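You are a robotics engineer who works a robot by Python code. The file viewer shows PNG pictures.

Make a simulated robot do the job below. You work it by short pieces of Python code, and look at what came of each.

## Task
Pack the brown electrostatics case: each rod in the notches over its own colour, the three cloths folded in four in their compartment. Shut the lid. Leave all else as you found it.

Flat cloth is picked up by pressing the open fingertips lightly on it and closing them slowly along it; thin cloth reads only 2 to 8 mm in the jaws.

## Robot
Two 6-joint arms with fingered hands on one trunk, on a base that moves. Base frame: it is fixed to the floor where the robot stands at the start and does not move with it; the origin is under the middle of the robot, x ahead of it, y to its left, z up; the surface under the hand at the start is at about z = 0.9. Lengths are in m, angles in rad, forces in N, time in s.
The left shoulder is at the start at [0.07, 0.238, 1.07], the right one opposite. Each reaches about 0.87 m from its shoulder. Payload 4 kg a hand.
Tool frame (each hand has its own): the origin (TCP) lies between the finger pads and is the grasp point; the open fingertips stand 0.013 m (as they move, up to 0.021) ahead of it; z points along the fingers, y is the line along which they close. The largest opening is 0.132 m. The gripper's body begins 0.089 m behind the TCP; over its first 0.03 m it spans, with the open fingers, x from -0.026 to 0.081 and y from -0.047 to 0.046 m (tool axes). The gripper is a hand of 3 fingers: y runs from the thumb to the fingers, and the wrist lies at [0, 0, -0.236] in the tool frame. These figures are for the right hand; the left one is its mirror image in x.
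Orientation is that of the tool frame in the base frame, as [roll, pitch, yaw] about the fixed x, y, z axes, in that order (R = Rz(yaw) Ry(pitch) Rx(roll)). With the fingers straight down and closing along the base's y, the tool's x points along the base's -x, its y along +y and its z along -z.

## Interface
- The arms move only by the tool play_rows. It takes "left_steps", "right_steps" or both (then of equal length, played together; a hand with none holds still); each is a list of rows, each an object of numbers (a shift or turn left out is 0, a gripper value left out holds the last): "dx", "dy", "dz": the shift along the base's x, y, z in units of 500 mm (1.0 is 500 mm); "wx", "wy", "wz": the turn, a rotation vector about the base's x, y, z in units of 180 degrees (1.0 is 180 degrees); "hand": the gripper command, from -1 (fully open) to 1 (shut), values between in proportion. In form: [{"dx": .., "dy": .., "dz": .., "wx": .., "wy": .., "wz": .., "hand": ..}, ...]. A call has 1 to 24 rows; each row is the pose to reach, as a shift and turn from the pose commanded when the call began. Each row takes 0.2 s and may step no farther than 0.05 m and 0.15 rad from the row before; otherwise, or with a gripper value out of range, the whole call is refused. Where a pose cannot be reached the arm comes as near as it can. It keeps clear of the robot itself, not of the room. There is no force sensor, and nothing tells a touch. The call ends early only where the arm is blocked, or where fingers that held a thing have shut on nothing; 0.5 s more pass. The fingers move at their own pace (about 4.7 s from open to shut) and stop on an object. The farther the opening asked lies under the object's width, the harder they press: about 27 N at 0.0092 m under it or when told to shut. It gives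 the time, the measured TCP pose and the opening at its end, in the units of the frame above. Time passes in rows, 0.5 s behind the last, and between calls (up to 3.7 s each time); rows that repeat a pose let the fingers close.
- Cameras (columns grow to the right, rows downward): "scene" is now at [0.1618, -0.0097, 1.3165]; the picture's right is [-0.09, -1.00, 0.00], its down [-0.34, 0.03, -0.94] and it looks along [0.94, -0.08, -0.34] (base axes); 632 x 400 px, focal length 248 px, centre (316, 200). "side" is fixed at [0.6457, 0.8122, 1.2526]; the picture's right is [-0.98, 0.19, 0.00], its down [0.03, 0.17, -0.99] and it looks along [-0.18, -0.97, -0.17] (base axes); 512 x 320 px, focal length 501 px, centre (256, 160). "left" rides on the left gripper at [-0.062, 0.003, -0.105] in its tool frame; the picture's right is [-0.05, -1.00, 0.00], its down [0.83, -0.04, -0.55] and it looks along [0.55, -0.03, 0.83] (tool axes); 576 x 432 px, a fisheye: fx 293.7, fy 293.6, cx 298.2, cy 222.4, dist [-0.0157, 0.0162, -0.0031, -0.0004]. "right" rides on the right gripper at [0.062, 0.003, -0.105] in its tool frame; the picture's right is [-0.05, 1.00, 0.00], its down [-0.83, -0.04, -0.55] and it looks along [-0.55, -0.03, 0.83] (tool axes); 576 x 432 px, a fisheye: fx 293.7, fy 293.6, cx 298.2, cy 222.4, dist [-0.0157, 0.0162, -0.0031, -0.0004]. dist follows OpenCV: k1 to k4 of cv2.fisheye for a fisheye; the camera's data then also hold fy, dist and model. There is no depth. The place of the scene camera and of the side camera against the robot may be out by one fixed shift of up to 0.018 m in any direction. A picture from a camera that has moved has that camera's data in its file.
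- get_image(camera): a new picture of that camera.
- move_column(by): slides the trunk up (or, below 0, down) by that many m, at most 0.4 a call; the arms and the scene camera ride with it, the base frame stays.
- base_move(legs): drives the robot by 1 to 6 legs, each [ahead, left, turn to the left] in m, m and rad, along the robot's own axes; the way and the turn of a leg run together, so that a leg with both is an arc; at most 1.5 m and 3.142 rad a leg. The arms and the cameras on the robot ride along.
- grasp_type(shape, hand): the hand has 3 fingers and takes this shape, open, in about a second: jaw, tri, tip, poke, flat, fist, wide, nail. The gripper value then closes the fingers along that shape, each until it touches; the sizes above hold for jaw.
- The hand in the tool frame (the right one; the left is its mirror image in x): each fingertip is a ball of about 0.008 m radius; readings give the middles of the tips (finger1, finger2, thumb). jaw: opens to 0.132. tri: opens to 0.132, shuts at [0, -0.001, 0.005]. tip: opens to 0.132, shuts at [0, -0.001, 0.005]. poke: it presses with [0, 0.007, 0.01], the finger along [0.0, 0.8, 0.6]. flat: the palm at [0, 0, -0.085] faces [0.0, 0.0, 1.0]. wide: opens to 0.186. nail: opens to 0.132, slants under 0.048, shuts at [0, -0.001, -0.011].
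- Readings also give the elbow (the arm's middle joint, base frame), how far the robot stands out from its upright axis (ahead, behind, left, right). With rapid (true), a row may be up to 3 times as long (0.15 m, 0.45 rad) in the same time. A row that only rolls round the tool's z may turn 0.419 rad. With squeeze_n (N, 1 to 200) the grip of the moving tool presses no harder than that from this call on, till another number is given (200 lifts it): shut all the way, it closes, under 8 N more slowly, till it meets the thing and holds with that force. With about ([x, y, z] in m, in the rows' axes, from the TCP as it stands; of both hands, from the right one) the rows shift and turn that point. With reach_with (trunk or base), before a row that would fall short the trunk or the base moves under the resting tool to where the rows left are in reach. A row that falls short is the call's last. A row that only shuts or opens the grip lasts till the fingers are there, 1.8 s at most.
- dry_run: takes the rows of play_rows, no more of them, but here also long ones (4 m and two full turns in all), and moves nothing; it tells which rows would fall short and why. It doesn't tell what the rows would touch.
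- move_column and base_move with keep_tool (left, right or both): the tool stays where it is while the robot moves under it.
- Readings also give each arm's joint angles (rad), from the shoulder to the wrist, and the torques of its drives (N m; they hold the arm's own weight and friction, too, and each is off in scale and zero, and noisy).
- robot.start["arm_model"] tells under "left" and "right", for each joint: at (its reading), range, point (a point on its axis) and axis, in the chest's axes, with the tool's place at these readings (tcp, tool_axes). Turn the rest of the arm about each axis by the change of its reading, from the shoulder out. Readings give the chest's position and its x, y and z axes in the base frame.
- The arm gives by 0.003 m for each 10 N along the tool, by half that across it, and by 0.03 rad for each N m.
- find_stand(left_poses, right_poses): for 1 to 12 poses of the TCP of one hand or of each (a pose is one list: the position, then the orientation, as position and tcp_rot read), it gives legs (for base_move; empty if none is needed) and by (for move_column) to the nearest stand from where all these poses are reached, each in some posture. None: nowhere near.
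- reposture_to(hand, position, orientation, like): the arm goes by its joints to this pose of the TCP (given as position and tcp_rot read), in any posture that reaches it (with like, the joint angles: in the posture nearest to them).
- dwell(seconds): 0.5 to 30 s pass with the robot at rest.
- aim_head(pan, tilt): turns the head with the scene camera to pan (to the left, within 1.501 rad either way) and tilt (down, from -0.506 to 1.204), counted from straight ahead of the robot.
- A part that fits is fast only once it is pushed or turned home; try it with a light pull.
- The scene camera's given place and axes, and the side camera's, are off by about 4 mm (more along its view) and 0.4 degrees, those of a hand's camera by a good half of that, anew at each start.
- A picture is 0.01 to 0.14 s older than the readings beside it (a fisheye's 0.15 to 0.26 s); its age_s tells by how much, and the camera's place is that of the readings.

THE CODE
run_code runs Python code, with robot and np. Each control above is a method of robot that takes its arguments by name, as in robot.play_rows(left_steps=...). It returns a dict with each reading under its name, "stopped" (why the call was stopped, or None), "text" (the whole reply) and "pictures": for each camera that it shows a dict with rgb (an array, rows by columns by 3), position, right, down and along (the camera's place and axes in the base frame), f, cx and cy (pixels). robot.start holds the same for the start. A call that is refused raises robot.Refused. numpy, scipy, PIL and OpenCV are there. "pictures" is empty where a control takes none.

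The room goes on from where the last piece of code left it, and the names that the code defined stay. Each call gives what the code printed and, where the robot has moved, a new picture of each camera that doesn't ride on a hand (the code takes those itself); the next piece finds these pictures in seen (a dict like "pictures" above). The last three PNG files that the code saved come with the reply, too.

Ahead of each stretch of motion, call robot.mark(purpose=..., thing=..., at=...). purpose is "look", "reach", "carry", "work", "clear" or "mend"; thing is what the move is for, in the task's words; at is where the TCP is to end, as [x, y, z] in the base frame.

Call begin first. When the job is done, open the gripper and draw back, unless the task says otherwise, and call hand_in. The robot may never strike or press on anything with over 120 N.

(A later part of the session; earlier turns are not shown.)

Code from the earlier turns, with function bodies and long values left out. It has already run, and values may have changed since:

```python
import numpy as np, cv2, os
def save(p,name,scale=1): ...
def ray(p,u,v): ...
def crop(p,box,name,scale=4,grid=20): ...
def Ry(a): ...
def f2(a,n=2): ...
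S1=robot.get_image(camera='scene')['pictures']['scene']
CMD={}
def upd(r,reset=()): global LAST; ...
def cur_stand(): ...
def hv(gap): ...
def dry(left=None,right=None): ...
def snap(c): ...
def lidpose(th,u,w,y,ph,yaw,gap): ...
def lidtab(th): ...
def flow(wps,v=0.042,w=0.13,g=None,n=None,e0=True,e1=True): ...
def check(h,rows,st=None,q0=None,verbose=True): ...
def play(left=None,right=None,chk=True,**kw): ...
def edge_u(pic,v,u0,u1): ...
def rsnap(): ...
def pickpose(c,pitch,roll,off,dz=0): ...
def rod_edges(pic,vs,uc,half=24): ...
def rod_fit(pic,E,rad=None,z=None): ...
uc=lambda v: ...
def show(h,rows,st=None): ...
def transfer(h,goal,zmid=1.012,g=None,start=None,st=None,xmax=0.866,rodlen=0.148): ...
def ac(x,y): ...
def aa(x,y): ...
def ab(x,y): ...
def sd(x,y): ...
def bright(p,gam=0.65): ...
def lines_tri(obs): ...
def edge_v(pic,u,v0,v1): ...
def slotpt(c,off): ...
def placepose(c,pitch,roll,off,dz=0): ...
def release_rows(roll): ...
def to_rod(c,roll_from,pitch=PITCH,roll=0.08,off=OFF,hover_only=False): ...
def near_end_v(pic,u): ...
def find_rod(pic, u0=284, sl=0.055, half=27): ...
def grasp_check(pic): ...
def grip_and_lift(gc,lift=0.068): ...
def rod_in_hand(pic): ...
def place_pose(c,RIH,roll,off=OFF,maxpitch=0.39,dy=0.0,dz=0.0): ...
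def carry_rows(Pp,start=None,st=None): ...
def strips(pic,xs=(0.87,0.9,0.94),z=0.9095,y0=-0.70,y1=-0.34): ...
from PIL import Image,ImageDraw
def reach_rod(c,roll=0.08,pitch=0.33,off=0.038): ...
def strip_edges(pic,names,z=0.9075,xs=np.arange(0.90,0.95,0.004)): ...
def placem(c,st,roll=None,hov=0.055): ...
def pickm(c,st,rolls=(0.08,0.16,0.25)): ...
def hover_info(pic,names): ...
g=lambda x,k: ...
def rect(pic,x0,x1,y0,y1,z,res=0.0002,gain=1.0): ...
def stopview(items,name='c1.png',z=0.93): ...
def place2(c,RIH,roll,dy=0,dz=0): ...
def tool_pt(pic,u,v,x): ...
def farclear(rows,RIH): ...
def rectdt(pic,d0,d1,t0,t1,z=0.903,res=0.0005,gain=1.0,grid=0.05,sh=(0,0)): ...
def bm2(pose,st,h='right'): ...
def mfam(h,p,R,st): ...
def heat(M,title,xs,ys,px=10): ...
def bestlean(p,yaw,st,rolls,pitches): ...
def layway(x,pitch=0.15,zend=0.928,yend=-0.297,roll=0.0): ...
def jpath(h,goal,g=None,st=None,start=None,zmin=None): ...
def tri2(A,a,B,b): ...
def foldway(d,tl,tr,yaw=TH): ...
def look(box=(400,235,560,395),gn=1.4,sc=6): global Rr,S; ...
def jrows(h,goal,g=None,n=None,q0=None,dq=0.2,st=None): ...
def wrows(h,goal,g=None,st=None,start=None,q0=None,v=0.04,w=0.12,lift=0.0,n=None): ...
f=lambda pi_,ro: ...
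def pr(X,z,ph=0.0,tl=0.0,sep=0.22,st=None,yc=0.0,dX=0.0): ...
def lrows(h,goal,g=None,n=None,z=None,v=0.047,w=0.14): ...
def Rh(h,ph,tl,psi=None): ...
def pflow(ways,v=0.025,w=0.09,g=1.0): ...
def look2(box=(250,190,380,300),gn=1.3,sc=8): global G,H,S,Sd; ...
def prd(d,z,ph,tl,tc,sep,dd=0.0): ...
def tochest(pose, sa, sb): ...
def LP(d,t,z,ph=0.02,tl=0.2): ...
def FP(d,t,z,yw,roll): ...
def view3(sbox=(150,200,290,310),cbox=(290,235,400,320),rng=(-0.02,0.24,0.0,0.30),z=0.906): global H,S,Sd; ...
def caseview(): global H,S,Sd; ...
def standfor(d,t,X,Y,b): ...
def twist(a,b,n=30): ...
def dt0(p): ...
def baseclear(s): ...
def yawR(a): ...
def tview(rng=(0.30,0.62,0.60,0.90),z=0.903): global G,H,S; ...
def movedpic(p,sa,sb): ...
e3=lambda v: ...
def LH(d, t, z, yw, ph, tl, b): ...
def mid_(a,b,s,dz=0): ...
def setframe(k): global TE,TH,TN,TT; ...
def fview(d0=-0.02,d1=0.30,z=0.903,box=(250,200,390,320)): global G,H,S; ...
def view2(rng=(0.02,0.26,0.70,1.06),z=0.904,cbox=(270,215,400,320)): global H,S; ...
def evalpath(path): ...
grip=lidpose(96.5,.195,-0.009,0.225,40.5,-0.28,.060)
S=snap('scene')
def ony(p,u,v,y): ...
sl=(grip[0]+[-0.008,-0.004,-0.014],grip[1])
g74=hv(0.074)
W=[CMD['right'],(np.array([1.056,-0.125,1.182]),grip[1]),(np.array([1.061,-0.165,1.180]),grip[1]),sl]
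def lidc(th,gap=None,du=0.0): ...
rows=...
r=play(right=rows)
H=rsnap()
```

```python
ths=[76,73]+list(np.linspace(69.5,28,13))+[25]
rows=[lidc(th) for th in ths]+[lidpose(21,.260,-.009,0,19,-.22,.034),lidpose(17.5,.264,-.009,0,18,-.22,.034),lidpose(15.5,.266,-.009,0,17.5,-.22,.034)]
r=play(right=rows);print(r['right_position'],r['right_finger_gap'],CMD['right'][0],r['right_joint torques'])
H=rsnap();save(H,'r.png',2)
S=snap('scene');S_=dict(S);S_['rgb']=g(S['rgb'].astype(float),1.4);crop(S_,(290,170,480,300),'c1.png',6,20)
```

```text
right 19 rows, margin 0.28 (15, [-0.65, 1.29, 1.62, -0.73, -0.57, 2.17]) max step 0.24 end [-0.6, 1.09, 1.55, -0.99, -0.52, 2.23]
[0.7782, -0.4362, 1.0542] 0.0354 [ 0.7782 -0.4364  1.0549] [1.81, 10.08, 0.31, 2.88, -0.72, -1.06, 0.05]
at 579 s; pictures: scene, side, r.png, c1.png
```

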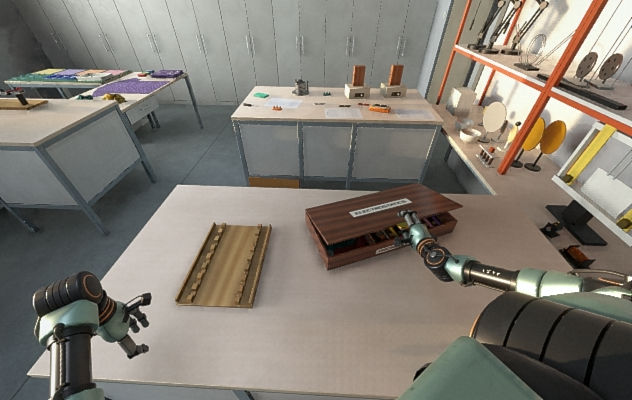

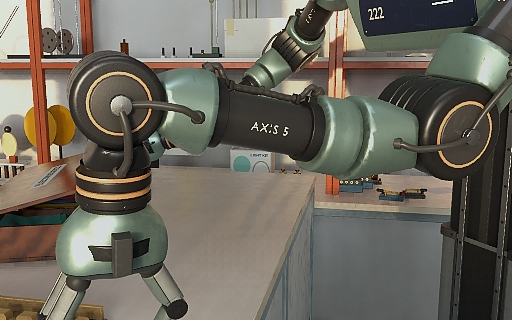

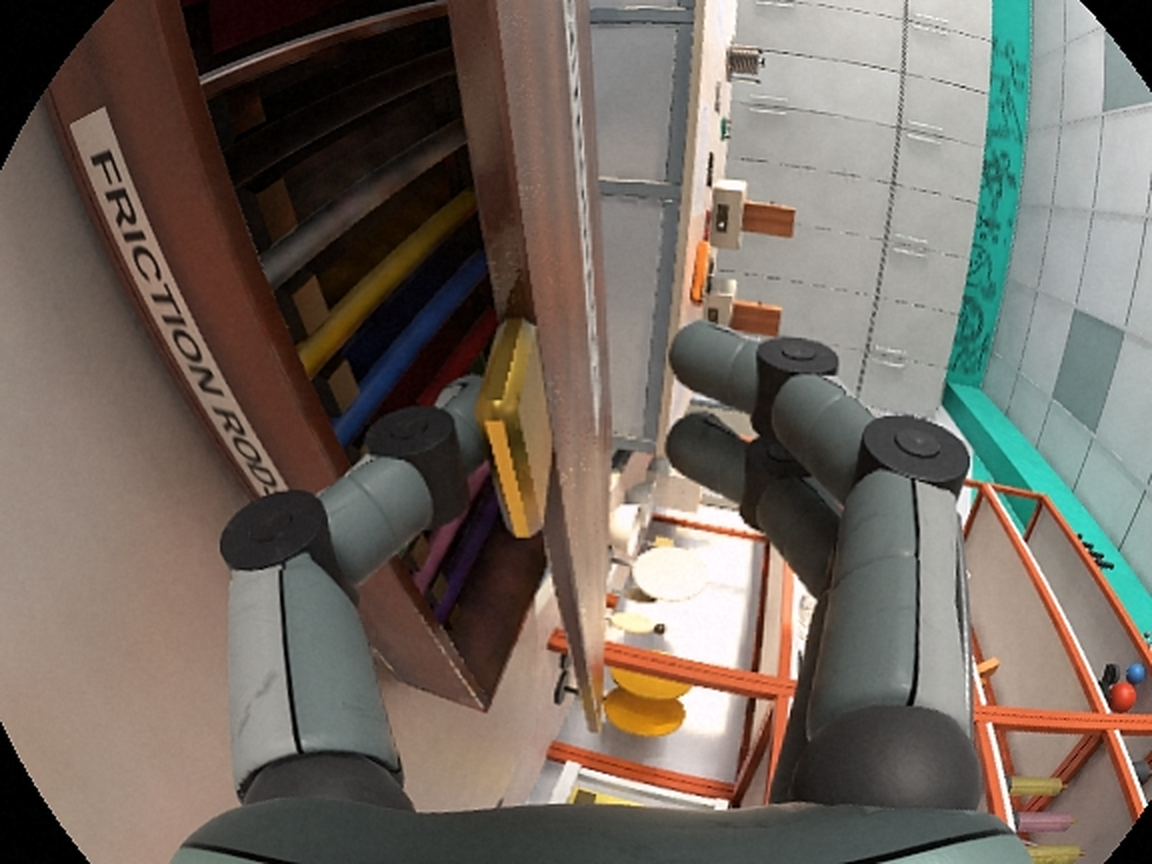

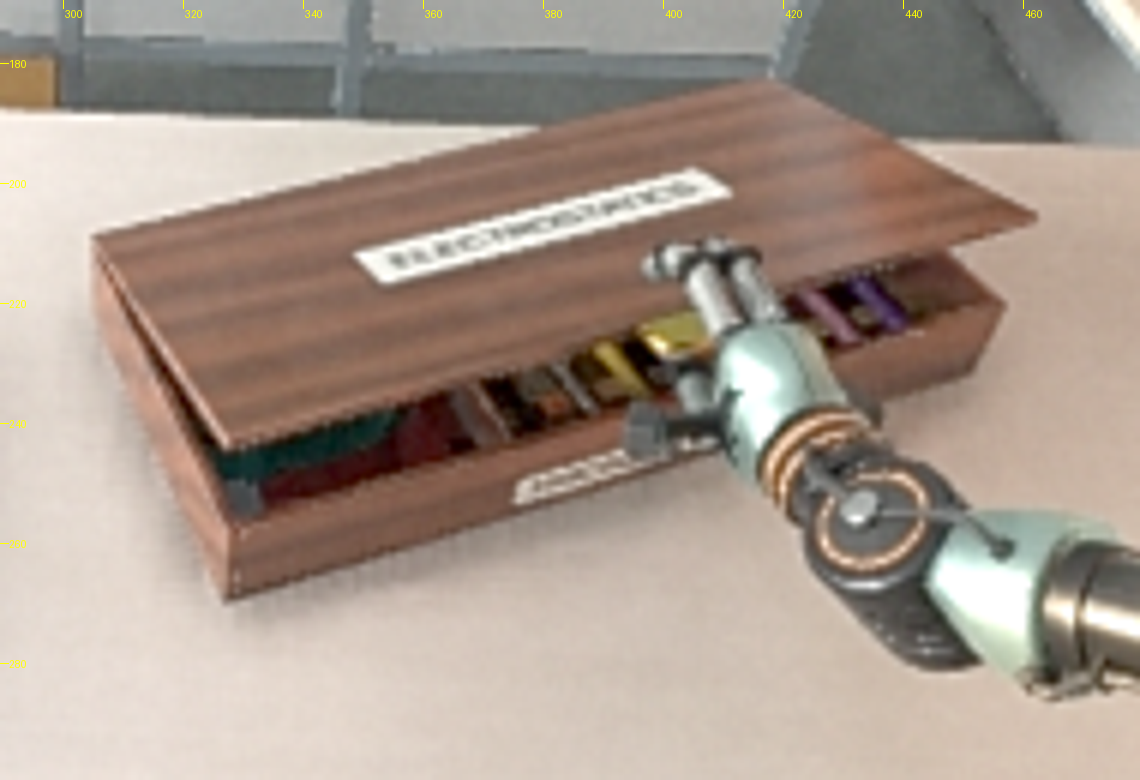

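```python
rows=[lidpose(th,u,w,0,ph,-.22,.034) for th,u,w,ph in((14,.267,-.009,17.2),(11,.269,-.009,16.7),(8,.2705,-.009,16.2),(5.5,.2715,-.009,15.8),(3.3,.272,-.009,15.5),(1.7,.272,-.009,15.2),(0.5,.272,-.0095,15),(0,.272,-.012,15),(0,.275,-.015,15))]
r=play(right=rows);print(r['right_position'],r['right_finger_gap'],CMD['right'][0],r['right_joint torques'])
H=rsnap();save(H,'r.png',2)
S=snap('scene');S_=dict(S);S_['rgb']=g(S['rgb'].astype(float),1.4);crop(S_,(290,170,480,300),'c1.png',6,20)
Sd=snap('side');S_=dict(Sd);S_['rgb']=g(Sd['rgb'].astype(float),1.3);crop(S_,(0,150,140,280),'c2.png',6,20)
```

```text
right 9 rows, margin 0.4 (7, [-0.4, 0.78, 1.27, -1.63, -0.4, 2.57]) max step 0.11 end [-0.4, 0.77, 1.27, -1.66, -0.41, 2.59]
[0.7606, -0.4363, 0.9777] 0.0359 [ 0.7608 -0.4363  0.9776] [1.63, 9.59, 0.29, 3.16, -0.17, -0.89, 0.0]
at 582 s; pictures: scene, side, r.png, c1.png, c2.png
```

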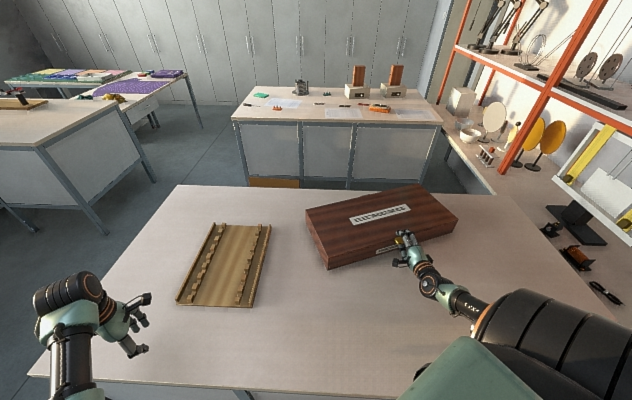

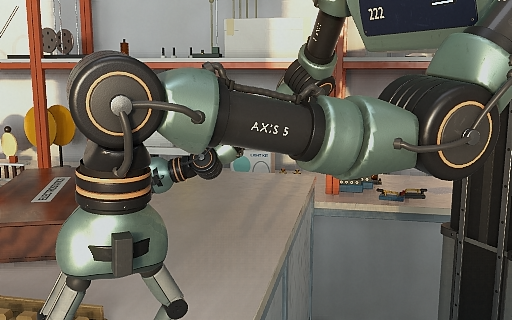

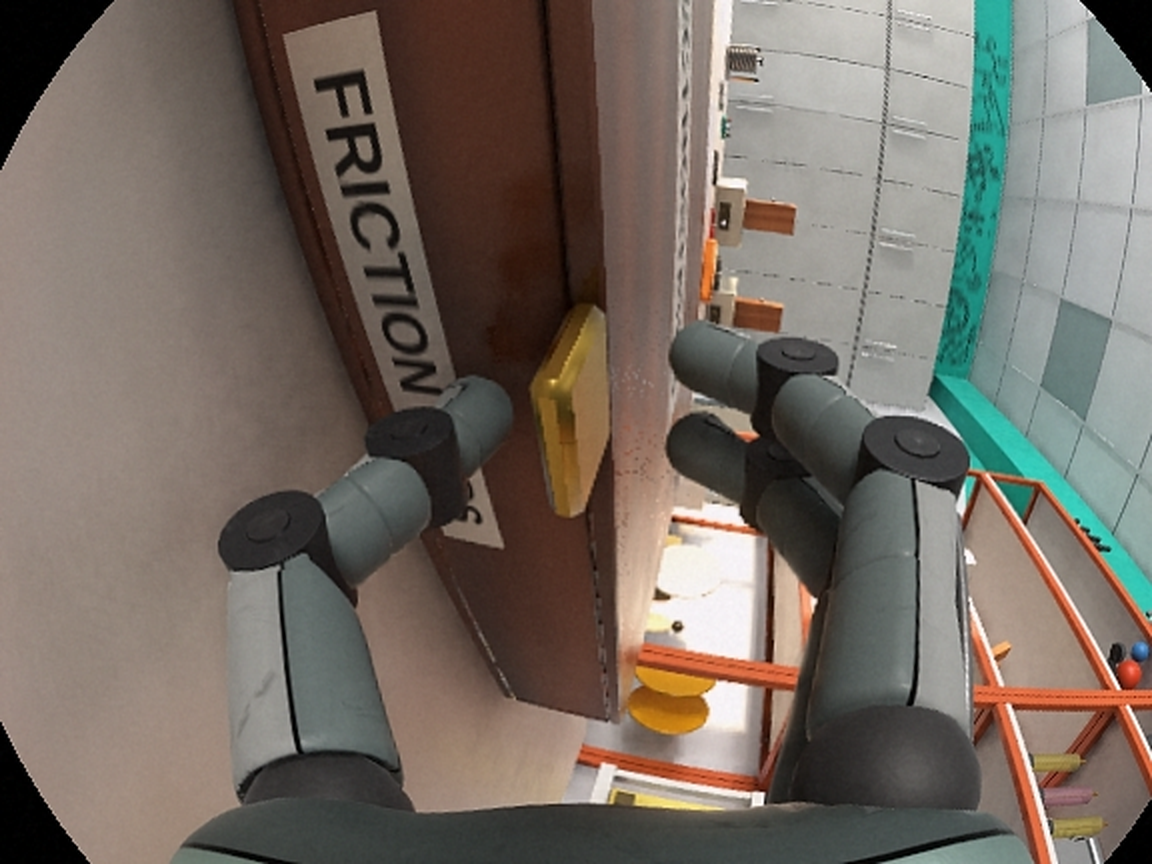

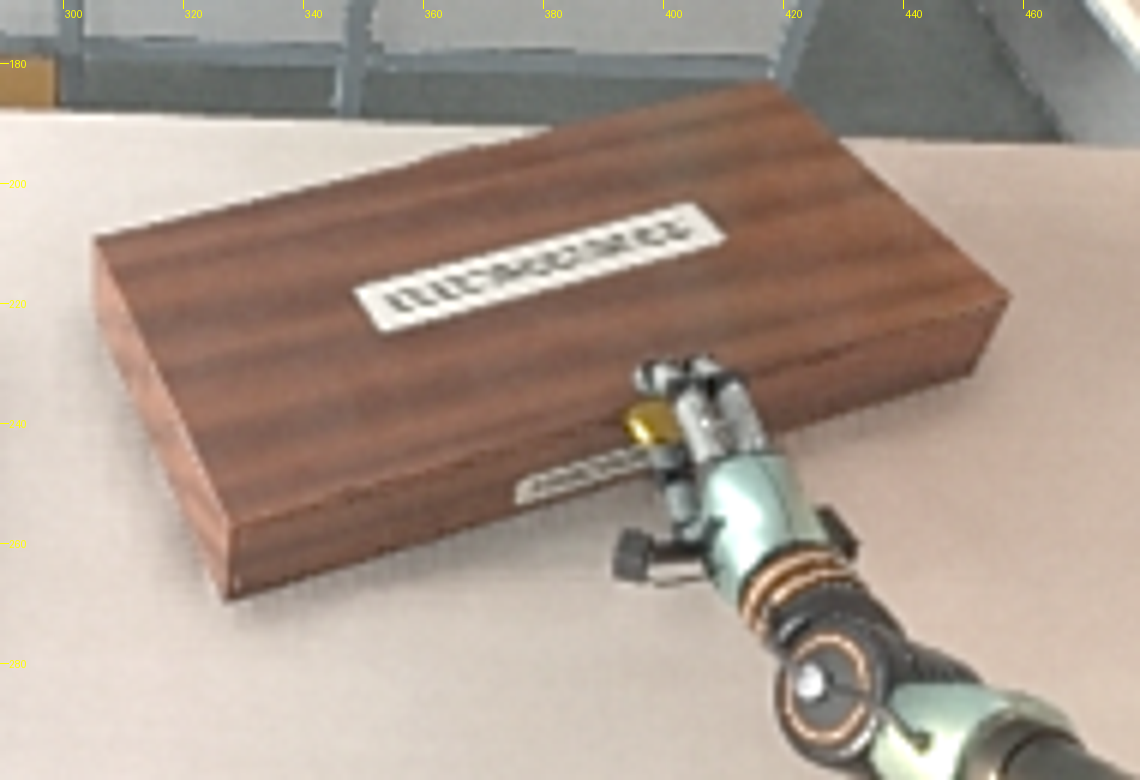

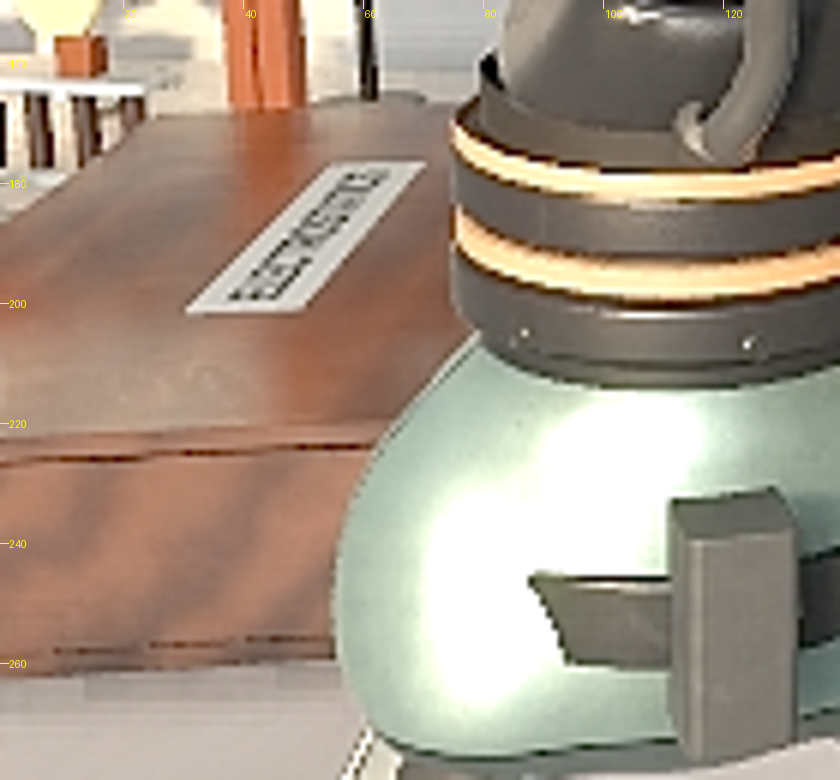

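```python
p0,R0=CMD['right']
W=[(p0,R0),(p0+[-0.035,0.006,0.0],R0),(p0+[-0.075,0.035,0.025],Ry(0.1)@R0),(p0+[-0.10,0.08,0.07],Ry(0.25)@R0)]
print([round(bm2(w,cur_stand()),2) for w in W])
rows=flow(W,v=0.022,w=0.08,g=hv(0.09))
rows[0]=(rows[0][0],rows[0][1],hv(0.04))
check('right',rows);print(dry(right=rows)[:120])
robot.mark(purpose='clear',thing='lid of the case',at=list(map(float,W[-1][0])))
r=play(right=rows);print(r['right_position'],r['right_finger_gap'],r['left_position'],r['left_finger_gap'])
H=rsnap();save(H,'r.png',2)
S=snap('scene');S_=dict(S);S_['rgb']=g(S['rgb'].astype(float),1.3);crop(S_,(150,165,490,330),'c1.png',4,20)
rectdt(S,0.1,0.65,0.3,0.7,z=0.9,gain=1.1).save('c2.png')
```

```text
[np.float64(0.41), np.float64(0.44), np.float64(0.36), -1]
right row 7 no ik [0.663, -0.363, 1.04]
right hand would fall short: row 8, 9 (row 8: joint 1 at its end (1 is at the shoulder); short by 0.003 m and 0.0 rad; t
right row 7 no ik [0.663, -0.363, 1.04]
Traceback (most recent call last):
  File "code253", line 8, in <module>
    r=play(right=rows);print(r['right_position'],r['right_finger_gap'],r['left_position'],r['left_finger_gap'])
  File "code28", line 14, in play
    assert t.startswith('every row'),t
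           ~~~~~~~~~~~~^^^^^^^^^^^^^
AssertionError: right hand would fall short: row 8, 9 (row 8: joint 1 at its end (1 is at the shoulder); short by 0.003 m and 0.0 rad; the last pose is in reach with the trunk moved by -0.6 m; with reach_with the robot looks for a place from which the rows are in reach)
right fingertips at the last pose, as now bent (base frame): [[0.68, -0.346, 1.067], [0.675, -0.369, 1.069], [0.651, -0.357, 1.023]]
at 582 s; pictures: scene, side
```

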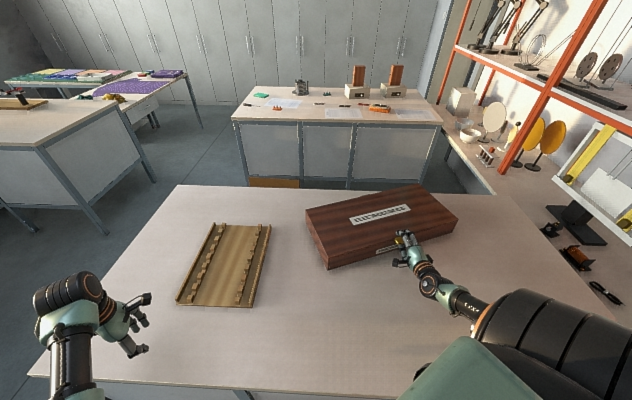

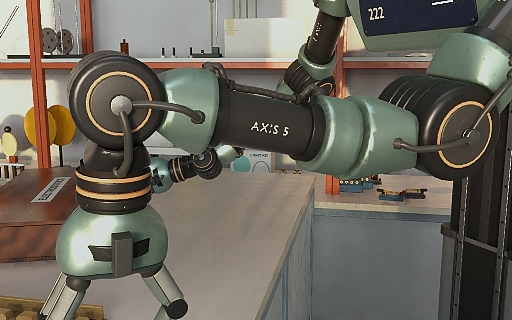

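```python
W=[(p0,R0),(p0+[-0.035,0.008,0.0],R0),(p0+[-0.078,0.05,0.018],R0),(p0+[-0.11,0.125,0.045],R0)]
print([round(bm2(w,cur_stand()),2) for w in W])
rows=flow(W,v=0.024,w=0.08,g=hv(0.085))
rows[0]=(rows[0][0],rows[0][1],hv(0.04))
robot.mark(purpose='clear',thing='lid of the case',at=list(map(float,W[-1][0])))
r=play(right=rows);print(r['right_position'],r['right_finger_gap'],r['left_position'],r['left_finger_gap'])
H=rsnap();save(H,'r.png',2)
S=snap('scene');S_=dict(S);S_['rgb']=g(S['rgb'].astype(float),1.3);crop(S_,(150,165,490,330),'c1.png',4,20)
A=rectdt(S1,0.1,0.65,0.3,0.7,z=0.9,gain=1.1,res=0.001);B=rectdt(S,0.1,0.65,0.3,0.7,z=0.9,gain=1.1,res=0.001)
W_=Image.new('RGB',(2*A.width,A.height));W_.paste(A,(0,0));W_.paste(B,(A.width,0));W_.save('c2.png')
```

```text
[np.float64(0.41), np.float64(0.45), np.float64(0.43), np.float64(0.34)]
right 9 rows, margin 0.34 (8, [-0.81, 0.71, 1.9, -1.25, -0.73, 2.04]) max step 0.1 end [-0.81, 0.71, 1.9, -1.25, -0.73, 2.04]
[0.6502, -0.3113, 1.0221] 0.0825 [0.6877, 0.3796, 0.9993] 0.0452
at 585 s; pictures: scene, side, r.png, c1.png, c2.png
```

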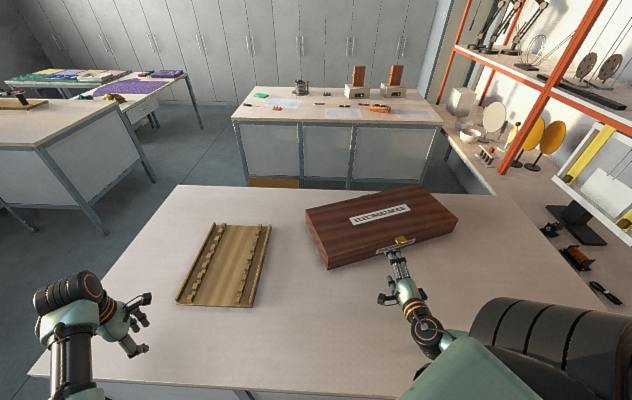

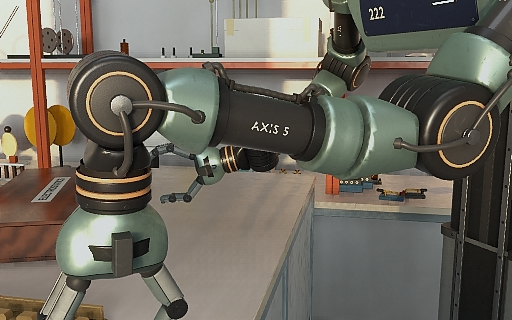

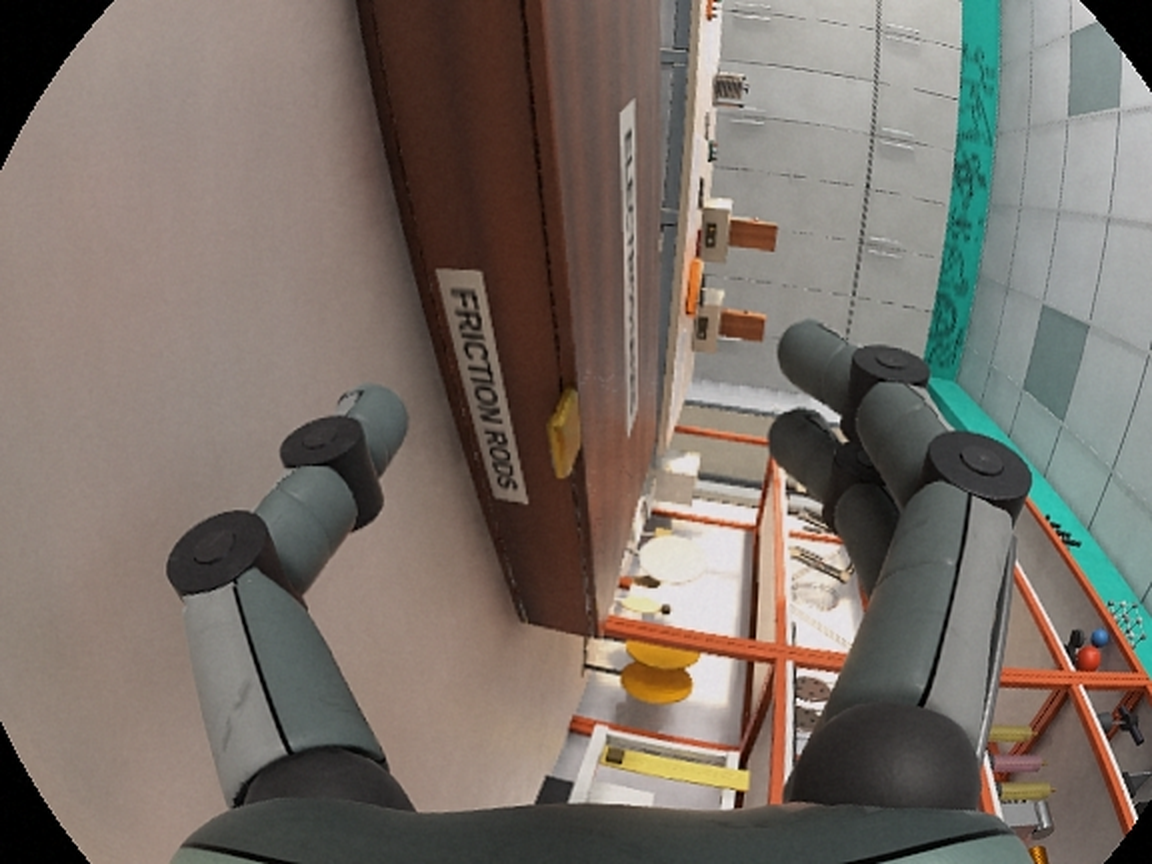

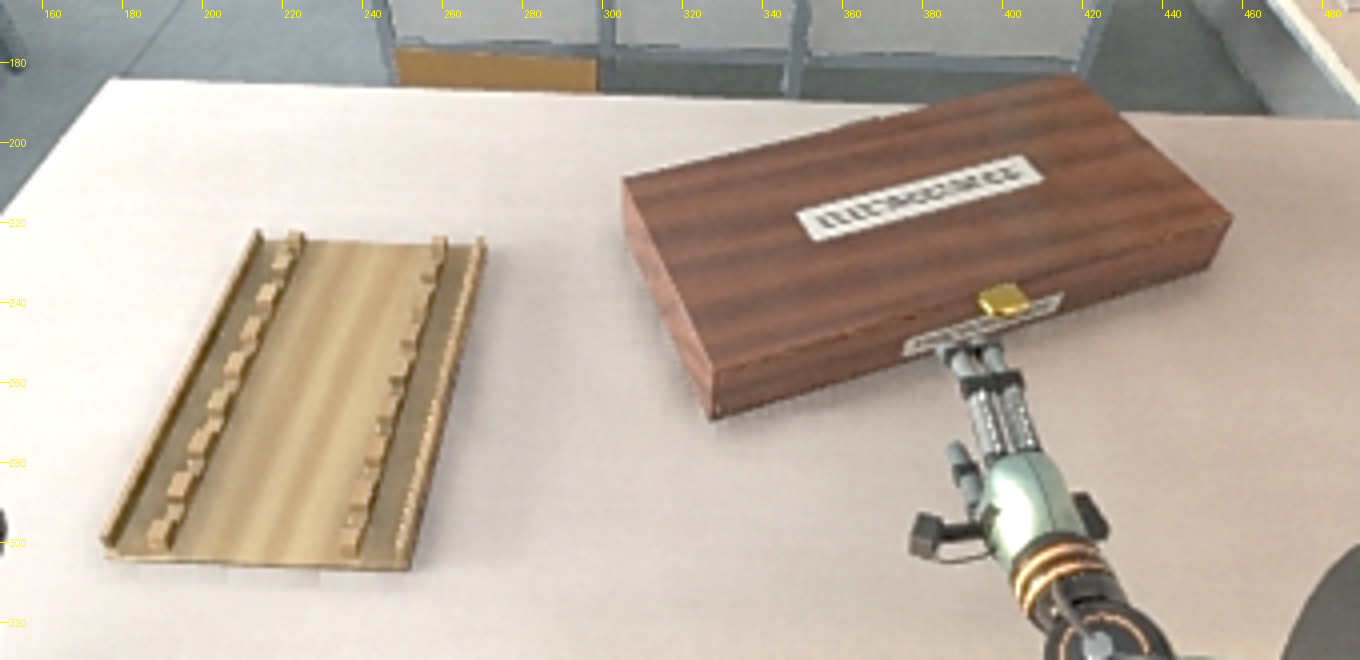

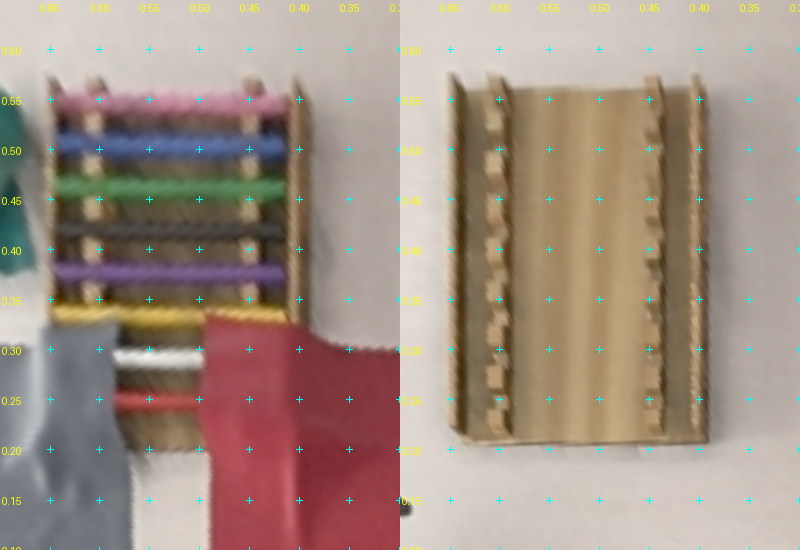

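Request:
hand_in()

```text
Handed in.
```

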